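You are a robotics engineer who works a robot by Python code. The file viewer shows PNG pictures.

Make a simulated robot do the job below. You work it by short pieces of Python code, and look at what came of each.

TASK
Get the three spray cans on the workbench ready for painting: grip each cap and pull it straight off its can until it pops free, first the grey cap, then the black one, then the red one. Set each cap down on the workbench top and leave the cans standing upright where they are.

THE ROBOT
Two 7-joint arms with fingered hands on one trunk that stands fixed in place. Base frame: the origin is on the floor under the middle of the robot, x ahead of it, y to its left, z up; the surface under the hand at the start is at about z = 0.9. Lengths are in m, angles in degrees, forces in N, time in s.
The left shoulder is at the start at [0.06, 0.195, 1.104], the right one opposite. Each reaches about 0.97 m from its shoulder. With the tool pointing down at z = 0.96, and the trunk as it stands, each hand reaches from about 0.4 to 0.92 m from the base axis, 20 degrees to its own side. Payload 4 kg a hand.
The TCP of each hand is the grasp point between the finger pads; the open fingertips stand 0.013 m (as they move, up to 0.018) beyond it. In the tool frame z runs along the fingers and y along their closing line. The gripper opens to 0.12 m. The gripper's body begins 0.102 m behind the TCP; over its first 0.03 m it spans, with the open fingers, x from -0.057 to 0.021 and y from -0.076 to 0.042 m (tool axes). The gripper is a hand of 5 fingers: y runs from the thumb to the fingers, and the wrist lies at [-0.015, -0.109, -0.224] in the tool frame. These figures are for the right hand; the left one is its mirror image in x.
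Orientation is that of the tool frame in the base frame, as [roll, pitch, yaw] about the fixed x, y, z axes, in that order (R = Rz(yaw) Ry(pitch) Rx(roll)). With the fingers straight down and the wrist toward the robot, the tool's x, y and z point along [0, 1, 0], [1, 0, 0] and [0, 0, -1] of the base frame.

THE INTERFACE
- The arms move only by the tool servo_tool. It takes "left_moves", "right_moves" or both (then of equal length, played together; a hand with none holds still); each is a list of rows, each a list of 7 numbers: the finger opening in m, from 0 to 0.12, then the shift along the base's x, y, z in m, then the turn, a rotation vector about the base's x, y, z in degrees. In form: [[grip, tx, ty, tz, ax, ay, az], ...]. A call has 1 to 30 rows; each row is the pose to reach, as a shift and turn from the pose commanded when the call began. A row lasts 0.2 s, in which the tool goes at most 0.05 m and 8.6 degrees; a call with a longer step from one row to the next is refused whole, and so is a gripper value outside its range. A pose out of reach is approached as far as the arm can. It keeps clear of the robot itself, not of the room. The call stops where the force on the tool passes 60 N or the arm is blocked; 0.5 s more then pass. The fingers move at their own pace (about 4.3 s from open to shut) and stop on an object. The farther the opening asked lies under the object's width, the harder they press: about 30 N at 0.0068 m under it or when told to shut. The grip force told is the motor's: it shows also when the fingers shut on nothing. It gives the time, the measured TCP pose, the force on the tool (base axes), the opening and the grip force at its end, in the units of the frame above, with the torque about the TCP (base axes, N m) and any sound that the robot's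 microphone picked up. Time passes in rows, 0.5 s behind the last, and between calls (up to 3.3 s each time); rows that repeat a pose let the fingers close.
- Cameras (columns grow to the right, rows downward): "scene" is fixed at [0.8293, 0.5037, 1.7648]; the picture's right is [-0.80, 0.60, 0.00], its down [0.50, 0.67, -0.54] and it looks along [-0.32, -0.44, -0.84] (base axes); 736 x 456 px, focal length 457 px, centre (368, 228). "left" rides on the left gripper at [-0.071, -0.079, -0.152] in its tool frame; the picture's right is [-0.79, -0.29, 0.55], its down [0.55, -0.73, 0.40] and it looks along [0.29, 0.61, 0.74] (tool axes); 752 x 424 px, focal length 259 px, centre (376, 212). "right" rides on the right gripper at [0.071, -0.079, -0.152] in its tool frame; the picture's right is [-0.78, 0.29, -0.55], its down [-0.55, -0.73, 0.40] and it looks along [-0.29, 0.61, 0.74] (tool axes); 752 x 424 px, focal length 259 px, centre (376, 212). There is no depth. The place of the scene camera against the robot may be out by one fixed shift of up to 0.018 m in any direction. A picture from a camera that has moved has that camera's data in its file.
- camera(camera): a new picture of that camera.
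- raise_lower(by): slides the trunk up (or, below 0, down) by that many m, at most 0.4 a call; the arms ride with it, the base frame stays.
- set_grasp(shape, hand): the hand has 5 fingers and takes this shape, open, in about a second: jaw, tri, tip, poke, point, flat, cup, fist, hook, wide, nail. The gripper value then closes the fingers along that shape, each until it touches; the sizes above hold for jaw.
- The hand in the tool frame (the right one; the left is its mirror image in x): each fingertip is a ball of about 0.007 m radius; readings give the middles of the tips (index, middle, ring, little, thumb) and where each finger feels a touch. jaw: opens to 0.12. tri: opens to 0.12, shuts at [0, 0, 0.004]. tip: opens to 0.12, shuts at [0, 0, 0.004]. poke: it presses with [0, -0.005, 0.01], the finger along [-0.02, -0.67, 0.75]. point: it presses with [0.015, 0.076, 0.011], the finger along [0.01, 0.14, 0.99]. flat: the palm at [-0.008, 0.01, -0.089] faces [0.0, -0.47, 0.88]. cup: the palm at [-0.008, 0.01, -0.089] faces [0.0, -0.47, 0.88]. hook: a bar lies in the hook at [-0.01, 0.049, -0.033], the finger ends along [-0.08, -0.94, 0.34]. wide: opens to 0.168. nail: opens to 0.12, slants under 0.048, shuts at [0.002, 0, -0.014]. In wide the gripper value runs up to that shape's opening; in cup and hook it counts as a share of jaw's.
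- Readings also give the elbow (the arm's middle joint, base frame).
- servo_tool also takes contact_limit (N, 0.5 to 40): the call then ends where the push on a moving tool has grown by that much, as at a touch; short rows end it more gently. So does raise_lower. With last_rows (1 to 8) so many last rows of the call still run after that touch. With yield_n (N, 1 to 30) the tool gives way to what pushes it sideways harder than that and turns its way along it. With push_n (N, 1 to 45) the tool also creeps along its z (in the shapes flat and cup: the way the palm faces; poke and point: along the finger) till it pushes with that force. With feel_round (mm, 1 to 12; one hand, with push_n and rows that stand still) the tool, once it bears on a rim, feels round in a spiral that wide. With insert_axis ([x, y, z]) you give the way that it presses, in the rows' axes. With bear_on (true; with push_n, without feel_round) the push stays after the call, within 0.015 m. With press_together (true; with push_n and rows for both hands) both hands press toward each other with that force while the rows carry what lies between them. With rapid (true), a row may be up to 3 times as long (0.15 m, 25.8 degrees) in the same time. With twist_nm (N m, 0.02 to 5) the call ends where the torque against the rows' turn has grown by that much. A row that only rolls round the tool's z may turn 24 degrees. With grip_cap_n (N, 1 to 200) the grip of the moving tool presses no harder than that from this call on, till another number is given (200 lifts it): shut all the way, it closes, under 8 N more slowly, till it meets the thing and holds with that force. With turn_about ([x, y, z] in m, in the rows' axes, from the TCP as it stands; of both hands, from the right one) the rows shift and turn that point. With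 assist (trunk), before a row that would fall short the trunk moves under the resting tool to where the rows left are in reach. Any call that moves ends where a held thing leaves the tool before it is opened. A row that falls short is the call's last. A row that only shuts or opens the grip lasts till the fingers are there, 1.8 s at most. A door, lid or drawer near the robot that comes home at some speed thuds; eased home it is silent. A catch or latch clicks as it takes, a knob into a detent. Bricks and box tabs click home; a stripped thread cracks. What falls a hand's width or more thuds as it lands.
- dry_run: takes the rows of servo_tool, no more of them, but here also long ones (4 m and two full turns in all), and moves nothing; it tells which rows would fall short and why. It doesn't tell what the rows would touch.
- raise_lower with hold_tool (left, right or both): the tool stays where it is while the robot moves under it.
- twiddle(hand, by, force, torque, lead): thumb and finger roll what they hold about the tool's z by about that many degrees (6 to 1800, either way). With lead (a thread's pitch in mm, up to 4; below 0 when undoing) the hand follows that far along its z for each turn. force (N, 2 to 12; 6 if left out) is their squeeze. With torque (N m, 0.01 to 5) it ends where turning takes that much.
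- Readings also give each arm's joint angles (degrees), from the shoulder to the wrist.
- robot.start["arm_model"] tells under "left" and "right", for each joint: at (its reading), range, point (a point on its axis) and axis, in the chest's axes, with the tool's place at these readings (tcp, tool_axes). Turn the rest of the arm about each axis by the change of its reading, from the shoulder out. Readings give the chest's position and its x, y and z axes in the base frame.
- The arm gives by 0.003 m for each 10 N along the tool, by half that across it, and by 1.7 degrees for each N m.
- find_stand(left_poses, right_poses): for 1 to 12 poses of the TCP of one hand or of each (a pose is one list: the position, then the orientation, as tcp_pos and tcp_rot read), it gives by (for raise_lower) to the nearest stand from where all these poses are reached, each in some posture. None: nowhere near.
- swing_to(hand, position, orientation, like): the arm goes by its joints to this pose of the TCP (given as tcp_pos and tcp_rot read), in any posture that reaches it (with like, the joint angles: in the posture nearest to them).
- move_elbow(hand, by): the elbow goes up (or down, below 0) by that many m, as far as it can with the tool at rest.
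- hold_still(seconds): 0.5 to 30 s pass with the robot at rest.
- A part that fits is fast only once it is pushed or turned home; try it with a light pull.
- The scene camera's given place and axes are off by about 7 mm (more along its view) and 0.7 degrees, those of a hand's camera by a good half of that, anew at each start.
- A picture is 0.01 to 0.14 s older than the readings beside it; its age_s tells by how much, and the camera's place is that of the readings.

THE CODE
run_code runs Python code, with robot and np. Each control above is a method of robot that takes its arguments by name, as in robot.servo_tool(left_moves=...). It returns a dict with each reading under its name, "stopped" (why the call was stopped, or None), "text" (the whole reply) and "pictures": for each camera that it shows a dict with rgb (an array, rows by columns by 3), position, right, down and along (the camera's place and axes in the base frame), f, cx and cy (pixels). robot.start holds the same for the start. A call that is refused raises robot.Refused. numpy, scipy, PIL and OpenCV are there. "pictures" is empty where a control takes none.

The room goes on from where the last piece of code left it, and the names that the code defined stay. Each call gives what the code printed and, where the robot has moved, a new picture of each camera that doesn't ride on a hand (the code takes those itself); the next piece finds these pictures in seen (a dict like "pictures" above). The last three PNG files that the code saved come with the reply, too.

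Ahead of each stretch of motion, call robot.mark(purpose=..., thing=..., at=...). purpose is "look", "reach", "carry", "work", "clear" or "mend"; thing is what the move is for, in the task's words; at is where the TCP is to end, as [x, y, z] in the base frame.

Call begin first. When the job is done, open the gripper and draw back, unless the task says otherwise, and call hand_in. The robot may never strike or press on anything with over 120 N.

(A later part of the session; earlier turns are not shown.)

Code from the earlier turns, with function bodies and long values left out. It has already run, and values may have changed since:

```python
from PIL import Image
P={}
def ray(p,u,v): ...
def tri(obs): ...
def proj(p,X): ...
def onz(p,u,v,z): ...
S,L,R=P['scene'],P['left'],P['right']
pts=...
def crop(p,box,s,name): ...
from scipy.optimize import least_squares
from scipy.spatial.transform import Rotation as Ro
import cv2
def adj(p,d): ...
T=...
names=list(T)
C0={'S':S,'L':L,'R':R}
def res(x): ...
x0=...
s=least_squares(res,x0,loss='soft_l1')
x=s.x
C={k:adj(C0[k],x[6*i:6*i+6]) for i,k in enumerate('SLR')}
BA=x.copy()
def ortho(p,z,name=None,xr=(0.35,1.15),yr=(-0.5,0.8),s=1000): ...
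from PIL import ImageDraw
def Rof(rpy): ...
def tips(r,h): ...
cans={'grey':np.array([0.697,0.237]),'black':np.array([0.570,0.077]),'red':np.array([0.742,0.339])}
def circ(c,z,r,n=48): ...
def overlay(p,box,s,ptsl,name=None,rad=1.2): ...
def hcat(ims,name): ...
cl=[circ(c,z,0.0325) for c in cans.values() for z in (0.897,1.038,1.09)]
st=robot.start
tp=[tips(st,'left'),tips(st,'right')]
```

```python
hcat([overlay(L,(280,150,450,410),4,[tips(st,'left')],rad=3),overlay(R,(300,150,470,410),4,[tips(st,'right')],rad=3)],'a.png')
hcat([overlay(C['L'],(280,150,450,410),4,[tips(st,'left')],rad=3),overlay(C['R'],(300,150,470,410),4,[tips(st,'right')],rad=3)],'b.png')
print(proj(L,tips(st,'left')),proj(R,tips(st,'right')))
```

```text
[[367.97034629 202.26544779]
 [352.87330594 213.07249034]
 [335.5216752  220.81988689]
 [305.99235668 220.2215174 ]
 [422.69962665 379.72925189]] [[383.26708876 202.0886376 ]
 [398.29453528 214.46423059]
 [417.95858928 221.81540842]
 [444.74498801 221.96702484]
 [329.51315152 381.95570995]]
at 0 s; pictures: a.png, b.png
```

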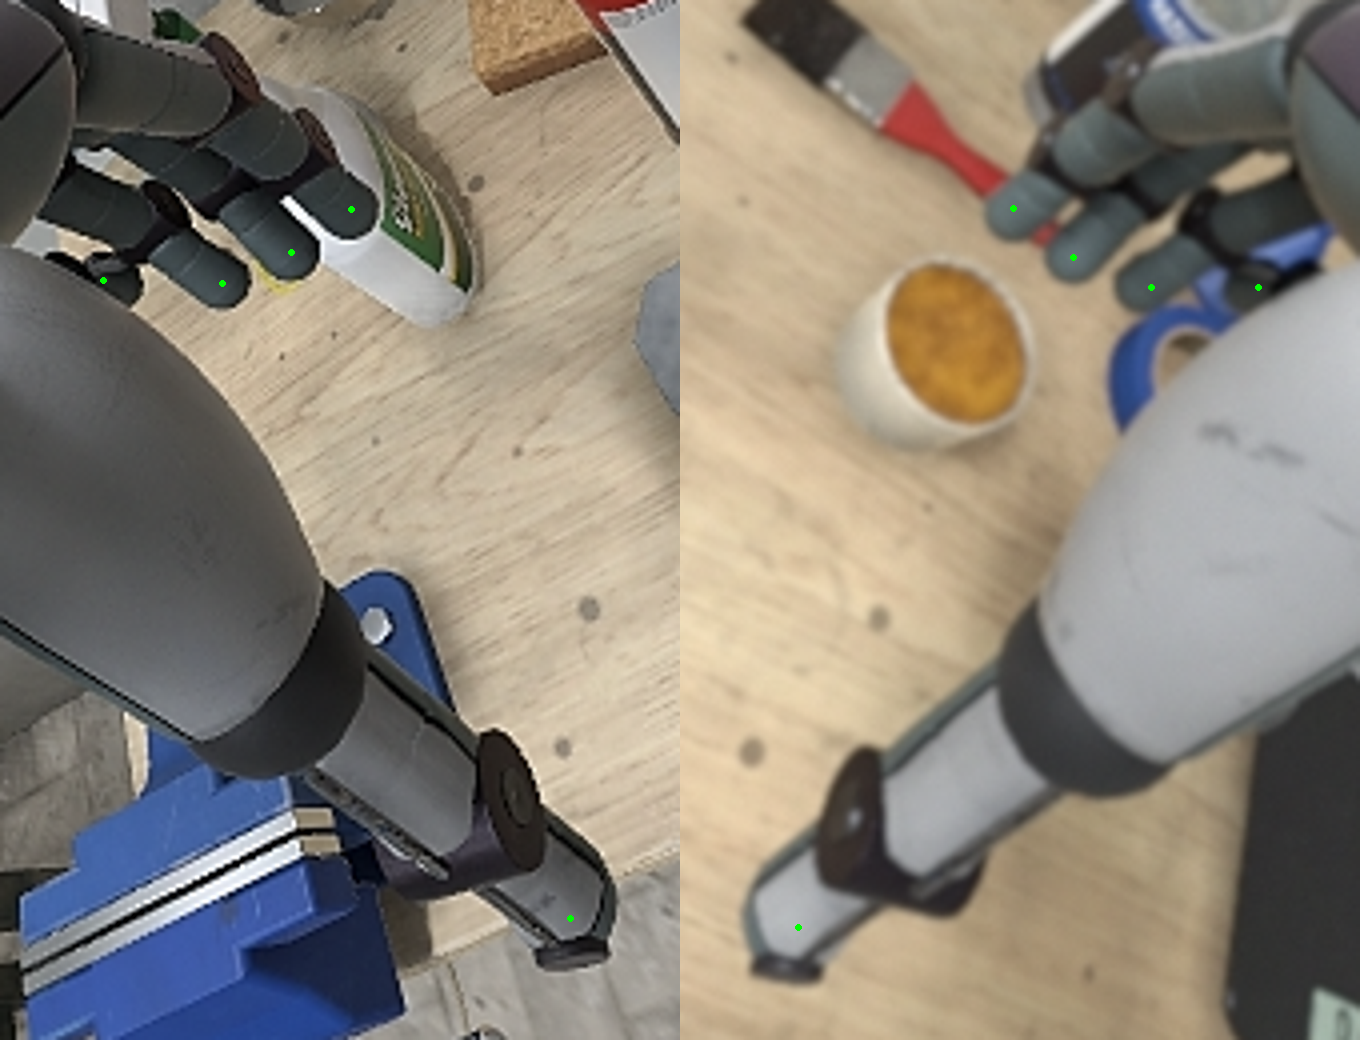

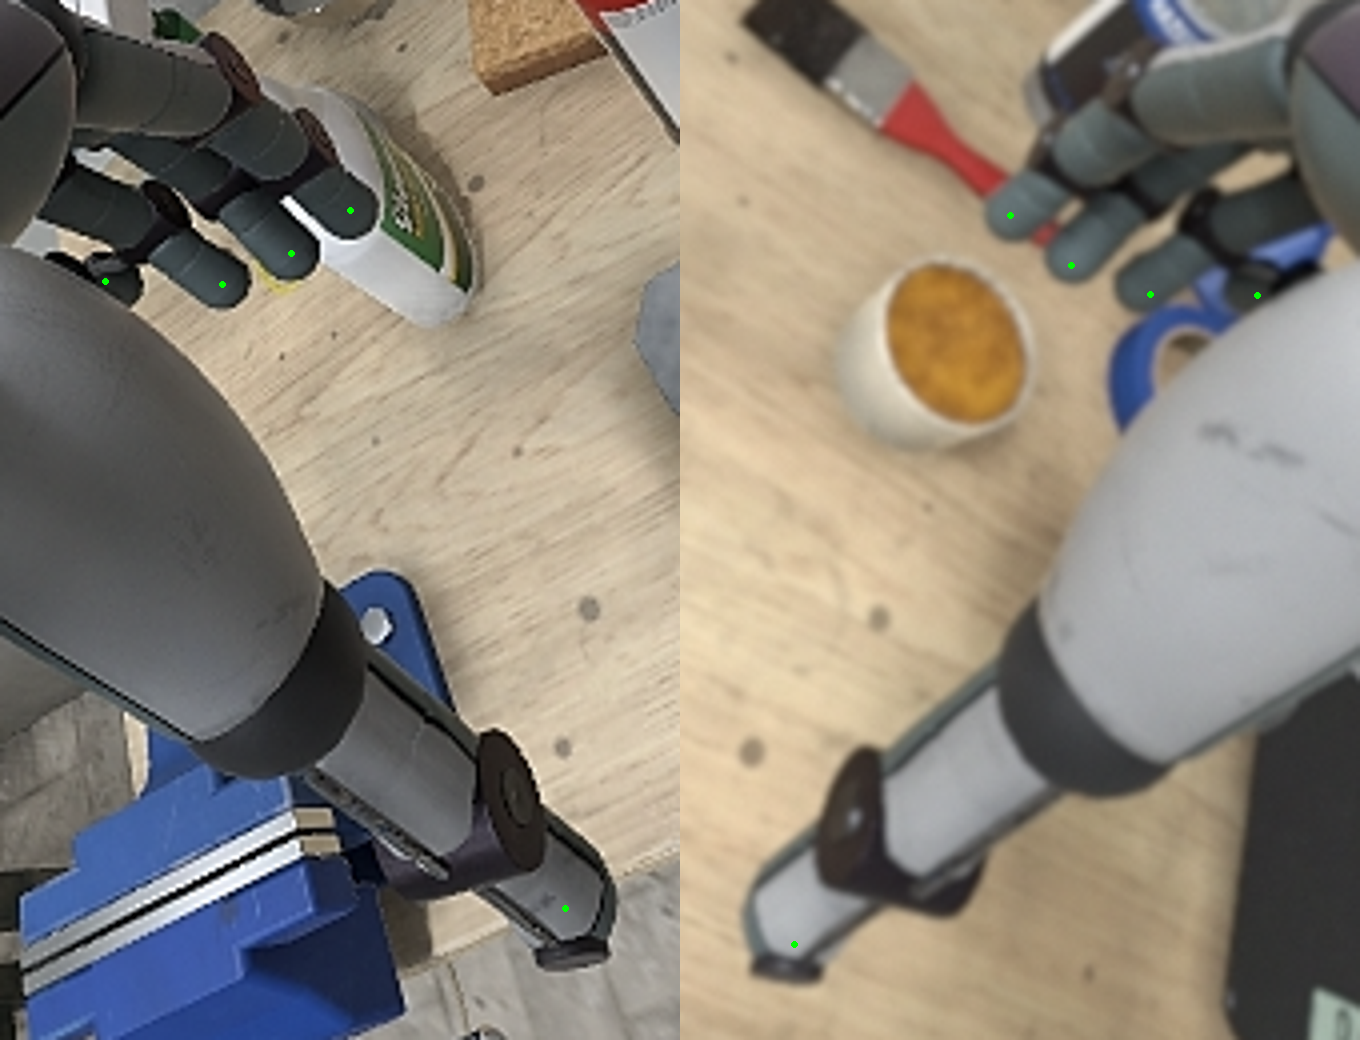

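```python
nom=np.array([[0.0064,0.0668,0.005],[-0.011,0.0668,0.0055],[-0.0278,0.0677,0.0003],[-0.0435,0.0694,-0.018],[0,-0.0667,0.0016]])
def ntips(r,h): return np.array(r[h+'_tcp_pos'])+(nom*([-1,1,1] if h=='left' else 1))@Rof(r[h+'_tcp_rot']).T
tl,tr=ntips(st,'left'),ntips(st,'right')
K=[('L',tl[0],(367.8,203),1),('L',tl[1],(353,213.5),1),('L',tl[2],(335.5,220.5),1),('L',tl[4],(422.5,377.5),2),
('R',tr[0],(383,203.3),1),('R',tr[1],(398.3,214),1),('R',tr[2],(415.8,221),1),('R',tr[4],(327.5,380),2),
('S',tr[0],(263,119.6),0.6),('S',tr[4],(324.7,85),0.6),('S',tl[3],(542.5,341),1.5)]
F={'greytop':{'S':(290+238/5,165+658/5),'L':(380+742/6,30+272/6)},'redtop':{'S':(290+311/5,165+1008/5),'L':(380+258/6,30+480/6)},'blacktop':{'S':(290+276/5,165+137/5),'R':(565/4,730/4)}}
fn=list(F);n0=len(x0)
def res2(x):
    C={k:adj(C0[k],x[6*i:6*i+6]) for i,k in enumerate('SLR')}
    r=list(res(x[:n0]))
    for k,X,uv,sg in K: r+=list((proj(C[k],X)[0]-uv)/sg)
    for i,n in enumerate(fn):
        for k,uv in F[n].items(): r+=list((proj(C[k],x[n0+3*i:n0+3*i+3])[0]-uv)/1.0)
    return np.array(r)
s=least_squares(res2,np.r_[BA,0.697,0.237,1.09,0.742,0.339,1.09,0.57,0.077,1.09]);x=s.x
for i,k in enumerate('SLR'): print(k,x[6*i:6*i+3].round(4),np.degrees(x[6*i+3:6*i+6]).round(2))
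print('z',x[18],x[n0:].reshape(3,3).round(4)); print(res2(x)[-34:].round(1), np.std(res2(x)))
cov=np.linalg.inv(s.jac.T@s.jac);print(np.sqrt(np.diag(cov))[[18]+list(range(n0,n0+9))].round(4))
C={k:adj(C0[k],x[6*i:6*i+6]) for i,k in enumerate('SLR')};BA2=x.copy()
r=robot.dry_run(right_moves=[[0.1,0.1,0.2,0,0,0,30]]);print(r)
```

```text
S [-0.0023  0.0007 -0.0128] [-0.09 -0.57 -0.17]
L [-0.003  -0.0001  0.0037] [-0.33 -0.09 -0.27]
R [-0.0014  0.0002  0.0017] [ 0.04 -0.2  -0.1 ]
z 0.9015293498868463 [[0.6929 0.2358 1.094 ]
 [0.7383 0.338  1.0946]
 [0.5653 0.0789 1.0954]]
[ 0.3 -0.3  0.3  0.2 -0.1  0.4 -0.5 -0.8 -0.4 -0.3 -0.8  0.2 -0.3  0.4
  0.8 -0.3  0.7 -1.2 -0.8 -1.1  0.9  0.8 -0.1 -0.2 -0.1  0.1 -0.1 -0.1
 -0.1  0.1  0.8  0.   0.3 -0.1] 0.5230600091653463
[0.0019 0.0016 0.0013 0.0022 0.0017 0.0012 0.0022 0.0011 0.0011 0.0021]
{'stopped': None, 'text': 'every row is in reach\nright fingertips at the last pose, as now bent (base frame): [[0.71, 0.146, 1.181], [0.718, 0.131, 1.181], [0.728, 0.117, 1.186], [0.736, 0.104, 1.204], [0.597, 0.073, 1.184]]', 'every row is in reach': '', 'right fingertips at the last pose, as now bent (base frame)': [[0.71, 0.146, 1.181], [0.718, 0.131, 1.181], [0.728, 0.117, 1.186], [0.736, 0.104, 1.204], [0.597, 0.073, 1.184]], 'pictures': {}}
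at 0 s; pictures: scene
```

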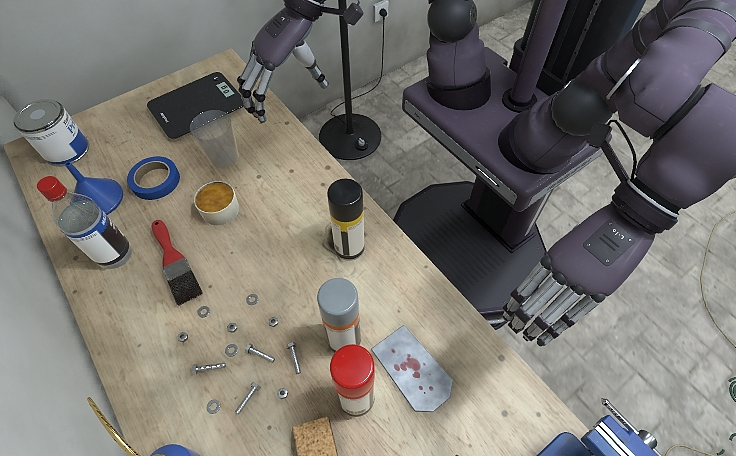

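```python
from scipy.spatial.transform import Slerp
from math import comb
cans={'grey':np.array([0.693,0.236]),'black':np.array([0.565,0.079]),'red':np.array([0.738,0.338])}
ZT=0.901
def RR(psi,phi):
    a,b=np.radians([psi,phi]);z=np.array([np.sin(b)*np.cos(a),np.sin(b)*np.sin(a),-np.cos(b)]);y=np.array([np.sin(a),-np.cos(a),0]);return np.c_[np.cross(y,z),y,z]
def RL(th,phi):
    a,b=np.radians([th,phi]);z=np.array([np.sin(b)*np.cos(a),np.sin(b)*np.sin(a),-np.cos(b)]);y=np.array([-np.sin(a),np.cos(a),0]);return np.c_[np.cross(y,z),y,z]
AM=robot.start['arm_model']
last=robot.start
def fk(h,q,chest=None):
    m=AM[h];Rm=np.eye(3);t=np.zeros(3);J=[];A=[]
    c=np.array(last['chest position'] if chest is None else chest)
    for i in range(7):
        p=np.array(m['point'][i]);a=np.array(m['axis'][i]);a=a/np.linalg.norm(a)
        J.append(Rm@p+t+c);A.append(Rm@a)
        Ri=Ro.from_rotvec(a*np.radians(q[i]-m['at'][i])).as_matrix()
        t=t+Rm@(p-Ri@p);Rm=Rm@Ri
    return Rm@np.array(m['tcp'])+t+c,Rm@np.array(m['tool_axes']).T,np.array(J),np.array(A)
def ik(h,q,p,Rt):
    q=np.array(q,float);rg=np.array(AM[h]['range'])
    for _ in range(40):
        pp,Rm,J,A=fk(h,q);e=np.r_[p-pp,0.3*Ro.from_matrix(Rt@Rm.T).as_rotvec()]
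        if np.linalg.norm(e)<2e-4:break
        Jm=np.r_[np.cross(A,pp-J).T,0.3*A.T]
        q=np.clip(q+np.degrees(Jm.T@np.linalg.solve(Jm@Jm.T+1e-4*np.eye(6),e)),rg[:,0],rg[:,1])
    return q,np.linalg.norm(e)
def handsph(h,p,Rm,w):
    s=[];y=w/2+0.007
    def seg(a,b,r1,r2,n=5):
        for t in np.linspace(0,1,n): s.append(np.r_[np.array(a)*(1-t)+np.array(b)*t,r1*(1-t)+r2*t])
    for xx,zz,xk in [(0.006,0.007,0.012),(-0.011,0.007,-0.008),(-0.028,0.002,-0.028),(-0.043,-0.016,-0.047)]:
        pip=[(xx+xk)/2,0.045+0.5*y,-0.035];seg([xx,y,zz],pip,0.008,0.01);seg(pip,[xk,0.035,-0.08],0.01,0.012)
        seg([xk,0.035,-0.08],[xk*0.7-0.005,-0.025,-0.13],0.014,0.022)
    seg([0,-y,0.004],[0,-0.02-0.6*y,-0.045],0.009,0.012);seg([0,-0.02-0.6*y,-0.045],[0,-0.035,-0.1],0.014,0.024)
    seg([-0.015,-0.04,-0.135],[-0.015,-0.109,-0.224],0.04,0.055)
    s.append([0.071,-0.079,-0.152,0.025])
    s=np.array(s)
    if h=='left': s[:,0]*=-1
    return np.c_[p+s[:,:3]@Rm.T,s[:,3]]
def armsph(h,q):
    _,_,J,_=fk(h,q)
    return np.array([np.r_[J[a]*(1-t)+J[b]*t,0.055] for a,b in [(1,3),(3,4),(4,5)] for t in np.linspace(0,1,6)])
obs={k:[c[0],c[1],0.033,1.097] for k,c in cans.items()}
obs.update(cup=[0.742,-0.18,0.043,0.97],beaker=[0.66,-0.315,0.048,1.04],bottle=[0.77,0.53,0.055,1.17],vise=[0.52,0.72,0.12,1.06])
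def clr(s):
    o={}
    for k,(x_,y_,r_,zt) in obs.items():
        dr=np.hypot(s[:,0]-x_,s[:,1]-y_)-r_;dz=s[:,2]-zt
        d=np.where((dr>0)&(dz>0),np.hypot(dr,dz),np.maximum(dr,dz))-s[:,3];o[k]=d.min()
    dx=0.448-s[:,0];dz=s[:,2]-ZT
    o['bench']=(np.where((dx>0)&(dz>0),np.hypot(dx,dz),np.maximum(dx,dz))-s[:,3]).min()
    return o
def ss(a,b): return (np.linalg.norm(a[:,None,:3]-b[None,:,:3],axis=2)-a[:,None,3]-b[None,:,3]).min()
def ease(t): t=np.clip(t,0,1);return t*t*(3-2*t)
def path(ctrl,R0,R1,g0,g1,n,rs=(0,1),gs=(0,1)):
    ctrl=np.array(ctrl,float);m=len(ctrl)-1;sl=Slerp([0,1],Ro.from_matrix([R0,R1]));out=[]
    u=np.linspace(0,1,400);B=np.array([comb(m,k)*u**k*(1-u)**(m-k) for k in range(m+1)]).T@ctrl
    al=np.r_[0,np.cumsum(np.linalg.norm(np.diff(B,axis=0),axis=1)+1e-12)];al/=al[-1]
    for i in range(1,n+1):
        t=i/n;e=ease(t)
        out.append((np.array([np.interp(e,al,B[:,k]) for k in range(3)]),sl(ease((t-rs[0])/(rs[1]-rs[0]))).as_matrix(),g0+(g1-g0)*float(np.clip((t-gs[0])/(gs[1]-gs[0]),0,1))))
    return out
cmd={h:[np.array(st[h+'_tcp_pos']),Rof(st[h+'_tcp_rot']),0.12] for h in ['left','right']}
def rows(h,pl):
    p0,R0,_=cmd[h]
    return [[float(g)]+[float(v) for v in p-p0]+[float(v) for v in np.degrees(Ro.from_matrix(Rm@R0.T).as_rotvec())] for p,Rm,g in pl]
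def check(left=None,right=None,q0=None,start=None):
    pl={'left':left,'right':right};n=len(left or right);start=start or cmd
    q={h:np.array(last[h+'_joint angles']) for h in pl} if q0 is None else dict(q0)
    mins={h:{} for h in pl};both=9;err={h:0 for h in pl}
    for i in range(n):
        sp={}
        for h in pl:
            p,Rm,g=pl[h][i] if pl[h] else start[h]
            q[h],e=ik(h,q[h],p,Rm);err[h]=max(err[h],e)
            sp[h]=np.r_[handsph(h,p,Rm,max(g,0.066)),armsph(h,q[h])]
            for k,v in clr(sp[h]).items():
                if v<mins[h].get(k,(9,))[0]: mins[h][k]=(round(float(v),3),i)
        both=min(both,ss(sp['left'],sp['right']))
    for h in pl:
        if not pl[h]: continue
        a=[start[h]]+pl[h]
        print(h,'step %.3f %.1f'%(max(np.linalg.norm(a[i+1][0]-a[i][0]) for i in range(n)),max(np.degrees(Ro.from_matrix(a[i+1][1]@a[i][1].T).magnitude()) for i in range(n))),'err %.4f'%err[h],'q',q[h].round(),'elbow',fk(h,q[h])[2][3].round(2),{k:v for k,v in mins[h].items() if v[0]<0.06})
    print('arm-arm %.3f'%both)
    return q
ZH=0.995;ZC=1.078
g=cans['grey'];Rl=RL(-8,85);Rr=RR(80,30)
pl_=np.r_[g,ZH];pr_=np.r_[g,ZC]
a=path([cmd['left'][0],[0.50,0.33,1.08],pl_-0.16*Rl[:,2],pl_-0.075*Rl[:,2]],cmd['left'][1],Rl,0.12,0.095,22)
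b=path([cmd['right'][0],[0.64,0.12,1.21],pr_+[0,-0.01,0.065]],cmd['right'][1],Rr,0.12,0.095,22)
q=check(a,b)
print(robot.dry_run(left_moves=rows('left',a),right_moves=rows('right',b))['text'])
a2=path([a[-1][0],pl_],Rl,Rl,0.095,0.095,5);b2=path([b[-1][0],pr_],Rr,Rr,0.095,0.095,5)
q=check(a2,b2,q,{'left':a[-1],'right':b[-1]})
print(robot.dry_run(left_moves=rows('left',a+a2),right_moves=rows('right',b+b2))['text'])
for k,Rl_,Rr_ in [('black',RL(-50,85),RR(80,30)),('red',RL(-25,85),RR(78,42))]:
    A=[(np.r_[cans[k],ZH],Rl_,0.095)]*2;B=[(np.r_[cans[k],ZC],Rr_,0.095),(np.r_[cans[k],ZC+0.07],Rr_,0.095)]
    print(k);check(A,B,q)
    print(robot.dry_run(left_moves=rows('left',a+a2+A),right_moves=rows('right',b+b2+B))['text'])
```

```text
left step 0.023 7.6 err 0.0208 q [-20.  42. -13. 129.  40. -83.  71.] elbow [0.31 0.2  1.36] {'grey': (0.046, 21), 'bench': (0.047, 21)}
right step 0.024 2.1 err 0.0002 q [-38.  46.   4.  76. -52.  34.  91.] elbow [ 0.28 -0.11  1.37] {'grey': (0.035, 21)}
arm-arm 0.071
every row is in reach
left fingertips at the last pose, as now bent (base frame): [[0.633, 0.311, 1.008], [0.631, 0.311, 0.991], [0.625, 0.313, 0.975], [0.606, 0.316, 0.961], [0.611, 0.178, 1.003]]
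right fingertips at the last pose, as now bent (base frame): [[0.761, 0.221, 1.143], [0.758, 0.207, 1.134], [0.756, 0.19, 1.13], [0.753, 0.168, 1.138], [0.627, 0.238, 1.142]]
left step 0.022 0.0 err 0.0001 q [-18.  47. -13. 115.  40. -75.  65.] elbow [0.33 0.19 1.33] {'grey': (0.012, 4), 'black': (0.043, 4), 'red': (0.017, 4), 'bench': (0.04, 4)}
right step 0.019 0.0 err 0.0001 q [-41.  50.  -4.  82. -57.  25. 101.] elbow [ 0.28 -0.08  1.36] {'grey': (0.011, 3)}
arm-arm 0.018
every row is in reach
left fingertips at the last pose, as now bent (base frame): [[0.707, 0.3, 1.002], [0.705, 0.3, 0.985], [0.699, 0.302, 0.968], [0.68, 0.306, 0.955], [0.685, 0.168, 0.996]]
right fingertips at the last pose, as now bent (base frame): [[0.761, 0.231, 1.078], [0.758, 0.217, 1.069], [0.756, 0.2, 1.065], [0.753, 0.178, 1.073], [0.627, 0.248, 1.077]]
black
left step 0.424 92.4 err 0.0000 q [-26.  43. -17. 144.   1. -87.  79.] elbow [0.31 0.17 1.36] {'black': (0.012, 1), 'bench': (0.04, 0)}
right step 0.203 31.6 err 0.0000 q [-60.  16. -26. 119. -54.  18.  97.] elbow [ 0.14 -0.21  1.45] {'black': (0.011, 0)}
arm-arm 0.051
every row is in reach
left fingertips at the last pose, as now bent (base frame): [[0.619, 0.117, 1.002], [0.618, 0.118, 0.985], [0.615, 0.123, 0.968], [0.603, 0.139, 0.955], [0.514, 0.033, 0.996]]
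right fingertips at the last pose, as now bent (base frame): [[0.633, 0.074, 1.148], [0.63, 0.06, 1.139], [0.628, 0.043, 1.135], [0.625, 0.021, 1.143], [0.499, 0.091, 1.147]]
red
left step 0.342 103.2 err 0.0000 q [ -4.  45. -21. 111.   2. -64.  81.] elbow [0.33 0.27 1.32] {'grey': (0.015, 1), 'red': (0.012, 1), 'bottle': (0.051, 0), 'bench': (0.04, 0)}
right step 0.480 43.6 err 0.0000 q [-39.  65.  10.  49. -55.  34.  96.] elbow [ 0.32 -0.03  1.29] {'grey': (0.007, 0), 'red': (0.012, 0)}
arm-arm 0.053
every row is in reach
left fingertips at the last pose, as now bent (base frame): [[0.77, 0.395, 1.002], [0.769, 0.396, 0.985], [0.763, 0.399, 0.968], [0.746, 0.408, 0.955], [0.711, 0.275, 0.996]]
right fingertips at the last pose, as now bent (base frame): [[0.805, 0.331, 1.149], [0.803, 0.319, 1.138], [0.8, 0.303, 1.13], [0.797, 0.28, 1.134], [0.673, 0.353, 1.147]]
at 0 s; pictures: scene
```

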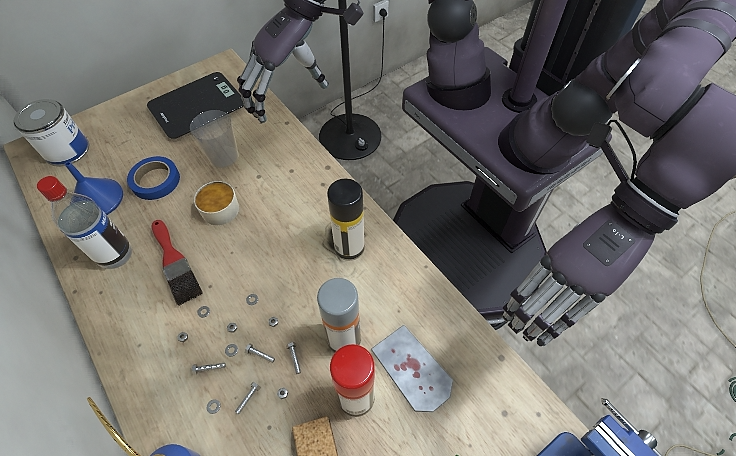

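```python
def jl(h,pl,q=None):
    q=np.array(last[h+'_joint angles']) if q is None else q
    for p,Rm,g_ in pl:
        q,e=ik(h,q,p,Rm);J=fk(h,q)[2];print(p.round(3),q.round(),'%.3f'%e,'wrist',J[5].round(2),'elb',J[3].round(2))
jl('left',a)
Rr=RR(92,30)
a=path([cmd['left'][0],[0.56,0.36,1.13],pl_-0.11*Rl[:,2]+[0,0,0.01],pl_-0.07*Rl[:,2]],cmd['left'][1],Rl,0.12,0.095,22)
b=path([cmd['right'][0],[0.65,0.12,1.21],pr_+[0,-0.01,0.06]],cmd['right'][1],Rr,0.12,0.095,22)
jl('left',a)
q=check(a,b)
a2=path([a[-1][0],pl_],Rl,Rl,0.095,0.095,5);b2=path([b[-1][0],pr_],Rr,Rr,0.095,0.095,5)
q=check(a2,b2,q,{'left':a[-1],'right':b[-1]})
print(robot.dry_run(left_moves=rows('left',a+a2+a2[-1:]),right_moves=rows('right',b+b2+[(pr_+[0,0,0.08],Rr,0.095)]))['text'])
```

```text
[0.488 0.439 1.202] [ 14.  -9.   1. 101. -10.  47. -14.] 0.000 wrist [0.38 0.45 1.43] elb [0.05 0.31 1.44]
[0.488 0.435 1.198] [ 14.  -9.   1. 102. -10.  46. -13.] 0.000 wrist [0.37 0.45 1.42] elb [0.04 0.31 1.44]
[0.489 0.429 1.191] [ 14. -10.   1. 105.  -8.  42. -12.] 0.000 wrist [0.37 0.45 1.41] elb [0.04 0.31 1.44]
[0.49  0.421 1.182] [ 14. -11.   1. 108.  -7.  38. -10.] 0.000 wrist [0.36 0.45 1.39] elb [0.03 0.31 1.44]
[0.492 0.411 1.172] [ 15. -13.   1. 112.  -5.  33.  -8.] 0.000 wrist [0.35 0.44 1.37] elb [0.02 0.3  1.44]
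[0.494 0.4   1.159] [ 15. -14.   0. 116.  -2.  27.  -6.] 0.000 wrist [0.34 0.43 1.35] elb [0.01 0.3  1.44]
[0.496 0.387 1.145] [ 15. -15.   0. 121.   2.  20.  -4.] 0.000 wrist [0.33 0.42 1.33] elb [0.01 0.3  1.44]
[0.499 0.374 1.13 ] [ 14. -15.  -1. 126.   6.  12.  -3.] 0.000 wrist [0.32 0.41 1.3 ] elb [0.   0.3  1.44]
[0.503 0.359 1.115] [ 10. -15.  -4. 130.  12.   4.  -2.] 0.000 wrist [0.31 0.39 1.27] elb [0.   0.31 1.44]
[0.508 0.345 1.099] [ -0. -15. -13. 135.  16.  -7.  -1.] 0.000 wrist [0.3  0.38 1.23] elb [0.   0.32 1.43]
[0.514 0.33  1.083] [-12. -13. -22. 140.  15. -19.   6.] 0.000 wrist [0.3  0.35 1.2 ] elb [0.02 0.34 1.43]
[0.522 0.315 1.068] [-20.  -9. -29. 145.  12. -32.  17.] 0.000 wrist [0.29 0.33 1.17] elb [0.04 0.34 1.43]
[0.53  0.301 1.053] [-24.  -1. -32. 147.  11. -46.  29.] 0.012 wrist [0.3  0.31 1.14] elb [0.09 0.32 1.43]
[0.541 0.288 1.04 ] [-25.   9. -30. 147.  13. -58.  41.] 0.021 wrist [0.31 0.28 1.11] elb [0.15 0.29 1.43]
[0.552 0.276 1.028] [-25.  19. -27. 147.  18. -68.  50.] 0.006 wrist [0.31 0.26 1.08] elb [0.2  0.26 1.42]
[0.565 0.266 1.019] [-24.  27. -23. 145.  23. -74.  57.] 0.000 wrist [0.32 0.24 1.06] elb [0.24 0.24 1.41]
[0.579 0.258 1.012] [-23.  32. -20. 141.  28. -78.  62.] 0.000 wrist [0.33 0.22 1.04] elb [0.27 0.22 1.39]
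[0.591 0.253 1.007] [-22.  36. -17. 137.  32. -80.  66.] 0.000 wrist [0.35 0.2  1.03] elb [0.28 0.21 1.38]
[0.603 0.25  1.004] [-21.  39. -16. 134.  36. -82.  68.] 0.000 wrist [0.36 0.19 1.02] elb [0.3  0.21 1.37]
[0.611 0.248 1.002] [-20.  41. -14. 132.  38. -82.  69.] 0.000 wrist [0.37 0.18 1.01] elb [0.3  0.2  1.36]
[0.617 0.247 1.002] [-20.  42. -14. 130.  39. -83.  70.] 0.000 wrist [0.38 0.17 1.01] elb [0.31 0.2  1.36]
[0.619 0.246 1.002] [-20.  42. -13. 129.  40. -83.  71.] 0.000 wrist [0.38 0.17 1.01] elb [0.31 0.2  1.36]
[0.489 0.439 1.203] [ 14.  -8.   1. 101. -10.  47. -14.] 0.000 wrist [0.38 0.45 1.43] elb [0.05 0.31 1.44]
[0.492 0.436 1.2  ] [ 14.  -9.   1. 102. -10.  46. -13.] 0.000 wrist [0.38 0.45 1.42] elb [0.04 0.31 1.44]
[0.496 0.43  1.195] [ 14.  -9.   1. 103.  -9.  43. -12.] 0.000 wrist [0.38 0.45 1.41] elb [0.04 0.31 1.44]
[0.502 0.423 1.188] [ 14. -10.   1. 105.  -7.  39.  -9.] 0.000 wrist [0.37 0.45 1.4 ] elb [0.04 0.31 1.44]
[0.509 0.414 1.179] [ 14. -10.   1. 108.  -5.  34.  -7.] 0.000 wrist [0.37 0.44 1.38] elb [0.04 0.31 1.44]
[0.516 0.404 1.17 ] [ 15. -11.   1. 112.  -3.  28.  -4.] 0.000 wrist [0.36 0.44 1.36] elb [0.03 0.31 1.44]
[0.524 0.392 1.158] [ 15. -11.   1. 116.  -0.  21.  -1.] 0.000 wrist [0.36 0.43 1.34] elb [0.03 0.31 1.44]
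[0.532 0.38  1.146] [ 15. -11.   2. 120.   3.  14.   2.] 0.000 wrist [0.35 0.42 1.31] elb [0.03 0.31 1.44]
[0.54  0.367 1.133] [ 14. -11.   1. 124.   7.   5.   3.] 0.000 wrist [0.35 0.4  1.28] elb [0.03 0.31 1.44]
[0.548 0.353 1.119] [  8. -10.  -4. 128.  11.  -4.   6.] 0.000 wrist [0.34 0.38 1.25] elb [0.04 0.32 1.44]
[0.556 0.339 1.105] [ -0.  -8. -11. 133.  12. -16.  12.] 0.000 wrist [0.34 0.36 1.22] elb [0.05 0.32 1.43]
[0.563 0.325 1.09 ] [ -4.  -4. -13. 137.  11. -27.  20.] 0.000 wrist [0.34 0.34 1.19] elb [0.07 0.32 1.43]
[0.57  0.311 1.076] [ -6.   1. -13. 140.  13. -39.  28.] 0.000 wrist [0.34 0.32 1.16] elb [0.1  0.32 1.43]
[0.577 0.298 1.062] [ -7.   7. -12. 141.  15. -51.  35.] 0.000 wrist [0.34 0.29 1.13] elb [0.14 0.31 1.43]
[0.584 0.286 1.049] [ -7.  14. -10. 142.  19. -61.  41.] 0.000 wrist [0.34 0.27 1.1 ] elb [0.18 0.3  1.42]
[0.591 0.275 1.036] [ -8.  21.  -8. 140.  23. -69.  47.] 0.000 wrist [0.35 0.24 1.08] elb [0.22 0.29 1.41]
[0.598 0.265 1.026] [ -8.  27.  -5. 138.  27. -76.  52.] 0.000 wrist [0.35 0.22 1.05] elb [0.25 0.28 1.39]
[0.605 0.257 1.016] [ -8.  32.  -3. 136.  30. -81.  56.] 0.000 wrist [0.36 0.2  1.04] elb [0.27 0.27 1.38]
[0.611 0.251 1.009] [ -8.  35.  -2. 133.  33. -84.  59.] 0.000 wrist [0.37 0.19 1.02] elb [0.29 0.26 1.36]
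[0.618 0.248 1.004] [ -7.  38.  -1. 131.  35. -86.  61.] 0.000 wrist [0.38 0.18 1.01] elb [0.3  0.25 1.35]
[0.622 0.246 1.002] [ -7.  40.   0. 130.  36. -87.  62.] 0.000 wrist [0.38 0.17 1.01] elb [0.31 0.25 1.35]
[0.624 0.246 1.001] [ -7.  40.   0. 129.  36. -87.  63.] 0.000 wrist [0.39 0.17 1.01] elb [0.31 0.25 1.35]
left step 0.021 7.6 err 0.0002 q [ -7.  40.   0. 129.  36. -87.  63.] elbow [0.31 0.25 1.35] {'grey': (0.042, 21), 'bench': (0.046, 21)}
right step 0.024 2.0 err 0.0002 q [-32.  47.  10.  72. -42.  32.  69.] elbow [ 0.3  -0.12  1.36] {'grey': (0.03, 21)}
arm-arm 0.120
left step 0.021 0.0 err 0.0001 q [ -7.  45.   1. 116.  36. -80.  58.] elbow [0.33 0.24 1.33] {'grey': (0.012, 4), 'black': (0.043, 4), 'red': (0.017, 4), 'bench': (0.04, 4)}
right step 0.018 0.0 err 0.0001 q [-34.  50.   4.  77. -45.  23.  75.] elbow [ 0.3  -0.1   1.35] {'grey': (0.011, 4), 'red': (0.051, 4)}
arm-arm 0.052
every row is in reach
left fingertips at the last pose, as now bent (base frame): [[0.707, 0.3, 1.002], [0.705, 0.3, 0.985], [0.699, 0.302, 0.968], [0.68, 0.306, 0.955], [0.685, 0.168, 0.996]]
right fingertips at the last pose, as now bent (base frame): [[0.76, 0.245, 1.158], [0.76, 0.231, 1.149], [0.762, 0.214, 1.145], [0.764, 0.192, 1.153], [0.626, 0.234, 1.157]]
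at 0 s; pictures: scene
```

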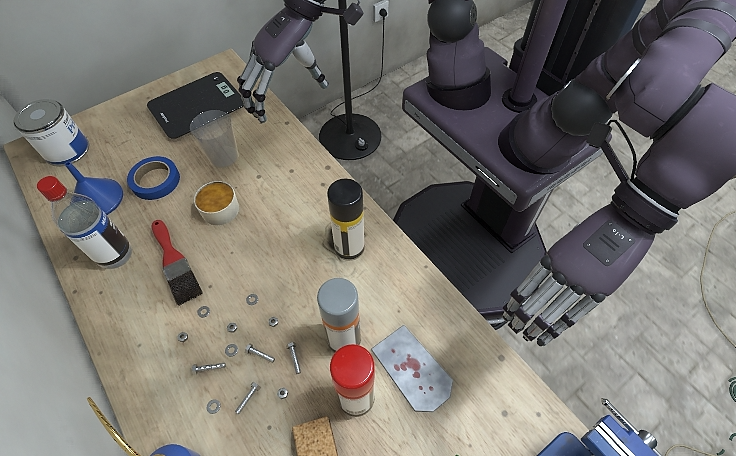

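```python
def go(left=None,right=None,**kw):
    global last
    args={}
    if left: args['left_moves']=rows('left',left)
    if right: args['right_moves']=rows('right',right)
    r=robot.servo_tool(**args,**kw);last=r
    for h,pl in (('left',left),('right',right)):
        if pl:
            cmd[h]=list(pl[-1]) if not r['stopped'] else [np.array(r[h+'_tcp_pos']),Rof(r[h+'_tcp_rot']),pl[-1][2]]
    print('stopped',r['stopped']);print(r['text']);return r
def fixcam(c,p):
    if c=='scene': return adj(p,BA2[:6])
    p0=L if c=='left' else R;d=BA2[6:12] if c=='left' else BA2[12:18]
    M=np.c_[p['right'],p['down'],p['along']]@np.c_[p0['right'],p0['down'],p0['along']].T
    return adj(p,np.r_[M@d[:3],M@d[3:]])
RAW=[]
def snap(c):
    r=robot.camera(camera=c);RAW.append((c,r['pictures'][c]));return fixcam(c,r['pictures'][c])
def cancirc(): return [circ(c,z,0.0325) for c in cans.values() for z in (ZT,1.044,1.094)]
def look(ov=True):
    V={}
    for c in ['left','right']:
        V[c]=snap(c);overlay(V[c],(0,0,752,424),2,cancirc() if ov else [],c+'.png',rad=1)
    return V
robot.mark(purpose='reach',thing='grey cap and its spray can',at=[0.693,0.24,1.078])
go(a,b)
V=look()
```

```text
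stopped None
clock: 5.8
left_tcp_pos: [0.6222, 0.2463, 1.0022]
left_tcp_rot: [-177.1, 85.2, 174.9]
left_contact_force: [0.5, -0.5, -0.1]
left_ft_torque: [-0.02, -0.02, 0.01]
left_grip_width: 0.0936
left_gripper_force: 0.0
left_shape: jaw
left_fingertips: [[-0.0059, 0.0549, 0.005], [0.0114, 0.0551, 0.0055], [0.0261, 0.0541, 0.0002], [0.042, 0.0583, -0.0148], [-0.0001, -0.0565, 0.0036]]
left_joint angles: [-6.9, 39.3, 1.1, 129.8, 36.2, -87.5, 62.6]
left_elbow: [0.3105, 0.2504, 1.3495]
right_tcp_pos: [0.6924, 0.2254, 1.1388]
right_tcp_rot: [179.9, -29.9, 92.1]
right_contact_force: [-0.6, -0.1, 0.6]
right_ft_torque: [0.0, 0.0, 0.0]
right_grip_width: 0.095
right_gripper_force: 0.1
right_shape: jaw
right_fingertips: [[0.0056, 0.0554, 0.0038], [-0.0118, 0.055, 0.0055], [-0.0269, 0.0559, 0.0004], [-0.0424, 0.0577, -0.0154], [-0.0002, -0.0554, 0.0041]]
right_joint angles: [-32.9, 46.4, 9.1, 72.7, -40.7, 31.5, 68.3]
right_elbow: [0.2906, -0.1234, 1.36]
left joints allow a turn about the tool's z of: [120.0, -360.0]
right joints allow a turn about the tool's z of: [50.0, -90.0]
trunk travel left (down, up): [-0.526, 0.064]
chest position: [0.0022, 0.0016, 1.1039]
chest axes: [[1.0, 0.0, -0.0022], [0.0, 1.0, -0.0007], [0.0022, 0.0007, 1.0]]
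at 6 s; pictures: scene, left.png, right.png
```

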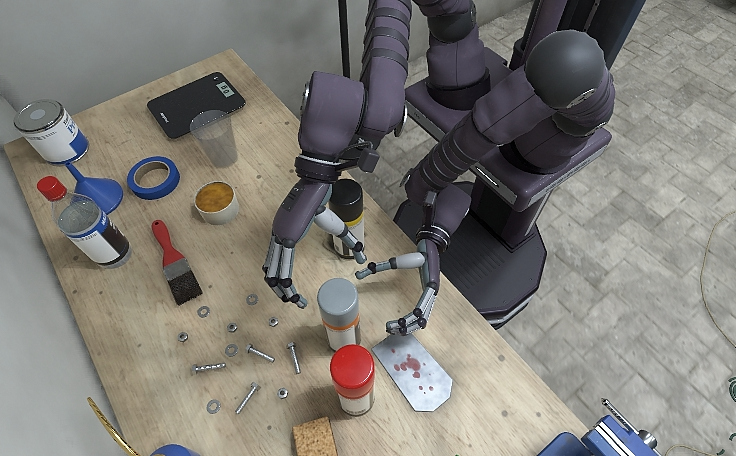

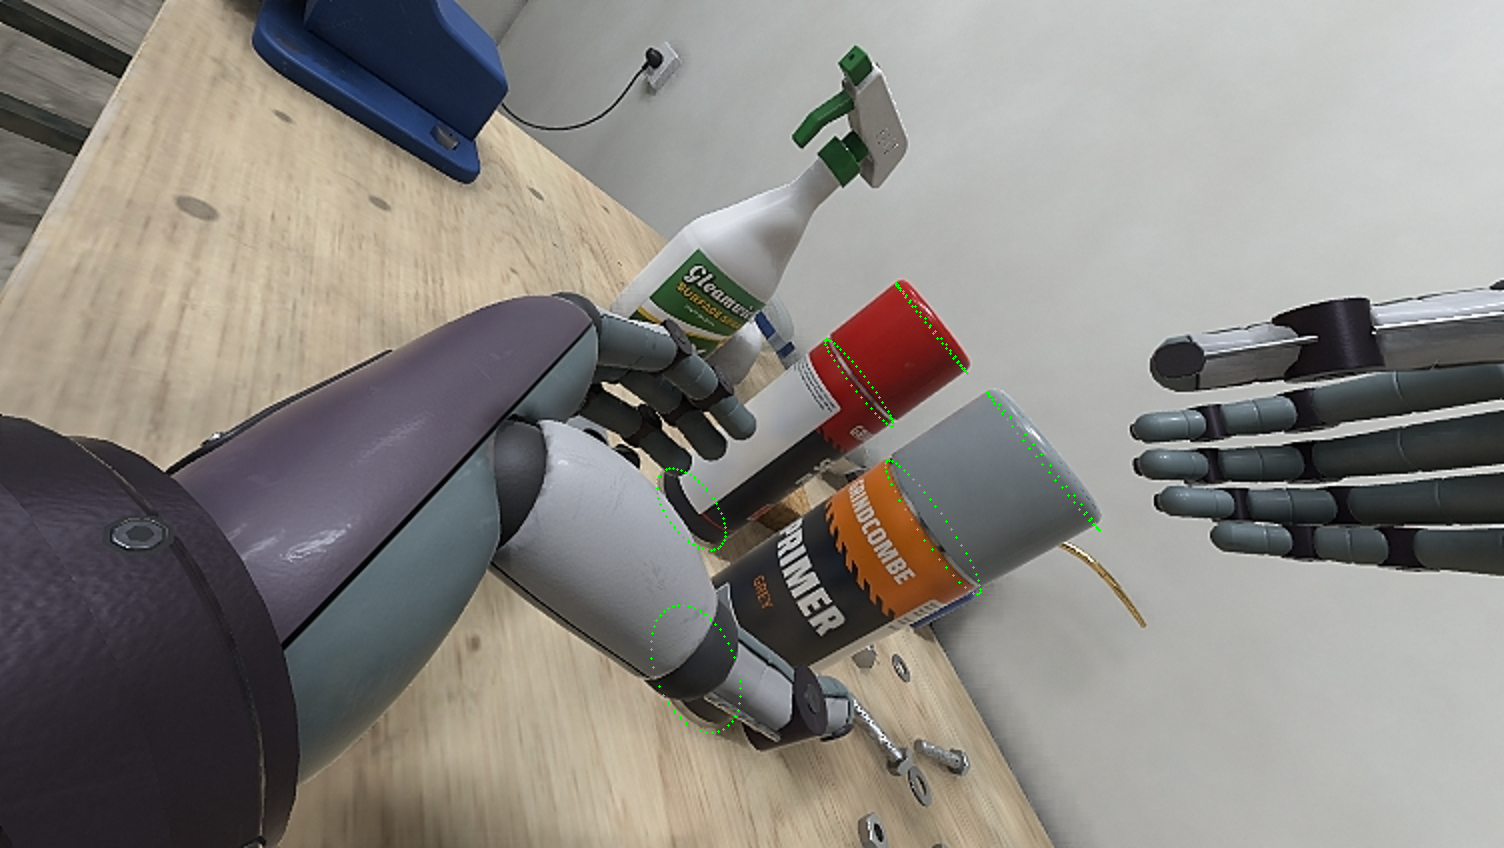

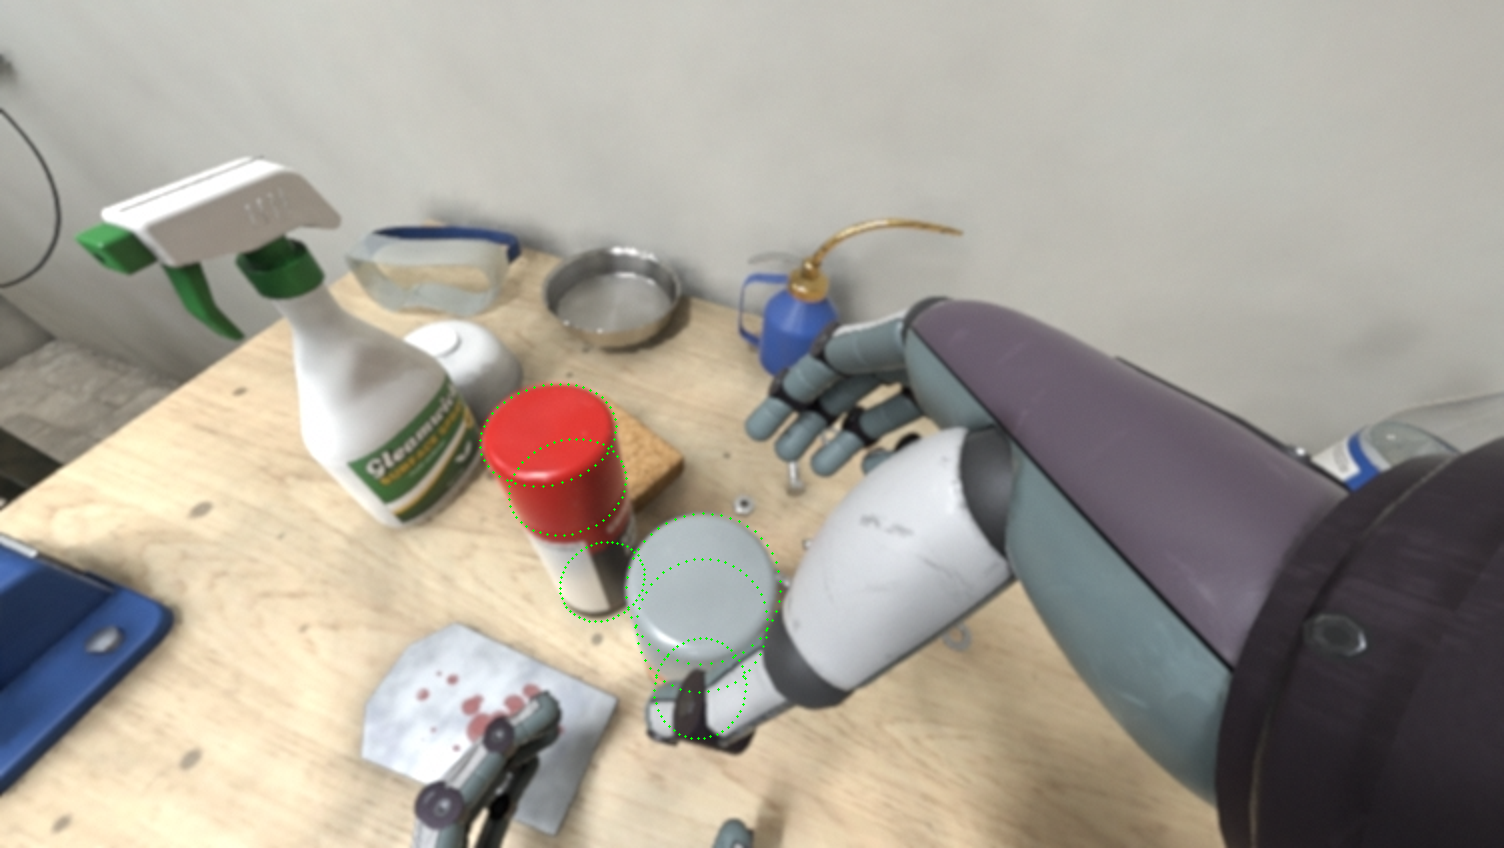

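```python
ZC=1.079
pl_=np.r_[cans['grey'],ZH]-0.001*Rl[:,2];pr_=np.r_[cans['grey']+[0,0.003],ZC]
a2=path([cmd['left'][0],pl_],Rl,Rl,0.095,0.085,5,gs=(0.6,1))+[(pl_,Rl,0.055)]
b2=path([cmd['right'][0],pr_+[0,0,0.03],pr_],Rr,Rr,0.095,0.085,5,gs=(0.6,1))+[(pr_,Rr,0.072)]
a2+=[a2[-1]];b2+=[(pr_,Rr,0.053)]
go(a2,b2)
V=look()
```

```text
stopped None
clock: 8.9
left_tcp_pos: [0.6917, 0.2359, 0.996]
left_tcp_rot: [178.4, 85.1, 170.1]
left_contact_force: [2.1, -0.4, 0.2]
left_mean force: [1.67, -1.05, 0.15]
left_ft_torque: [0.08, 0.01, -0.11]
left_grip_width: 0.0591
left_gripper_force: 21.5
left_shape: jaw
left_fingertips: [[-0.0055, 0.0375, 0.0049], [0.011, 0.0387, 0.0054], [0.0271, 0.0394, -0.0005], [0.0422, 0.037, -0.0146], [0.0001, -0.0359, 0.0042]]
left_touch: [[-0.0057, 0.0334, 0.0047], [0.0115, 0.0337, 0.0046], [0.0271, 0.0339, 0.0014], -, [0.0002, -0.031, 0.003]]
left_joint angles: [-6.5, 44.1, 1.2, 116.6, 36.1, -80.9, 57.5]
left_elbow: [0.3285, 0.244, 1.3258]
right_tcp_pos: [0.6908, 0.2381, 1.0799]
right_tcp_rot: [-180.0, -29.9, 92.2]
right_contact_force: [-1.5, 1.9, -0.9]
right_mean force: [-1.92, 0.64, 0.14]
right_ft_torque: [0.01, 0.06, 0.08]
right_grip_width: 0.0594
right_gripper_force: 29.3
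right_shape: jaw
right_fingertips: [[0.006, 0.0377, 0.0041], [-0.0104, 0.0392, 0.004], [-0.0277, 0.0339, 0.0003], [-0.0425, 0.036, -0.015], [0.0013, -0.0346, 0.004]]
right_touch: [[0.0038, 0.0344, 0.0032], [-0.011, 0.0353, 0.0041], [-0.0238, 0.0302, 0.001], -, [0.0008, -0.0297, 0.004]]
right_joint angles: [-35.7, 49.6, 2.9, 77.4, -42.5, 22.9, 73.4]
right_elbow: [0.2974, -0.0998, 1.3494]
left joints allow a turn about the tool's z of: [150.0, -360.0]
right joints allow a turn about the tool's z of: [50.0, -90.0]
trunk travel left (down, up): [-0.526, 0.064]
chest position: [0.0024, 0.0017, 1.1039]
chest axes: [[1.0, 0.0, -0.0024], [0.0, 1.0, -0.0008], [0.0024, 0.0008, 1.0]]
at 9 s; pictures: scene, left.png, right.png
```

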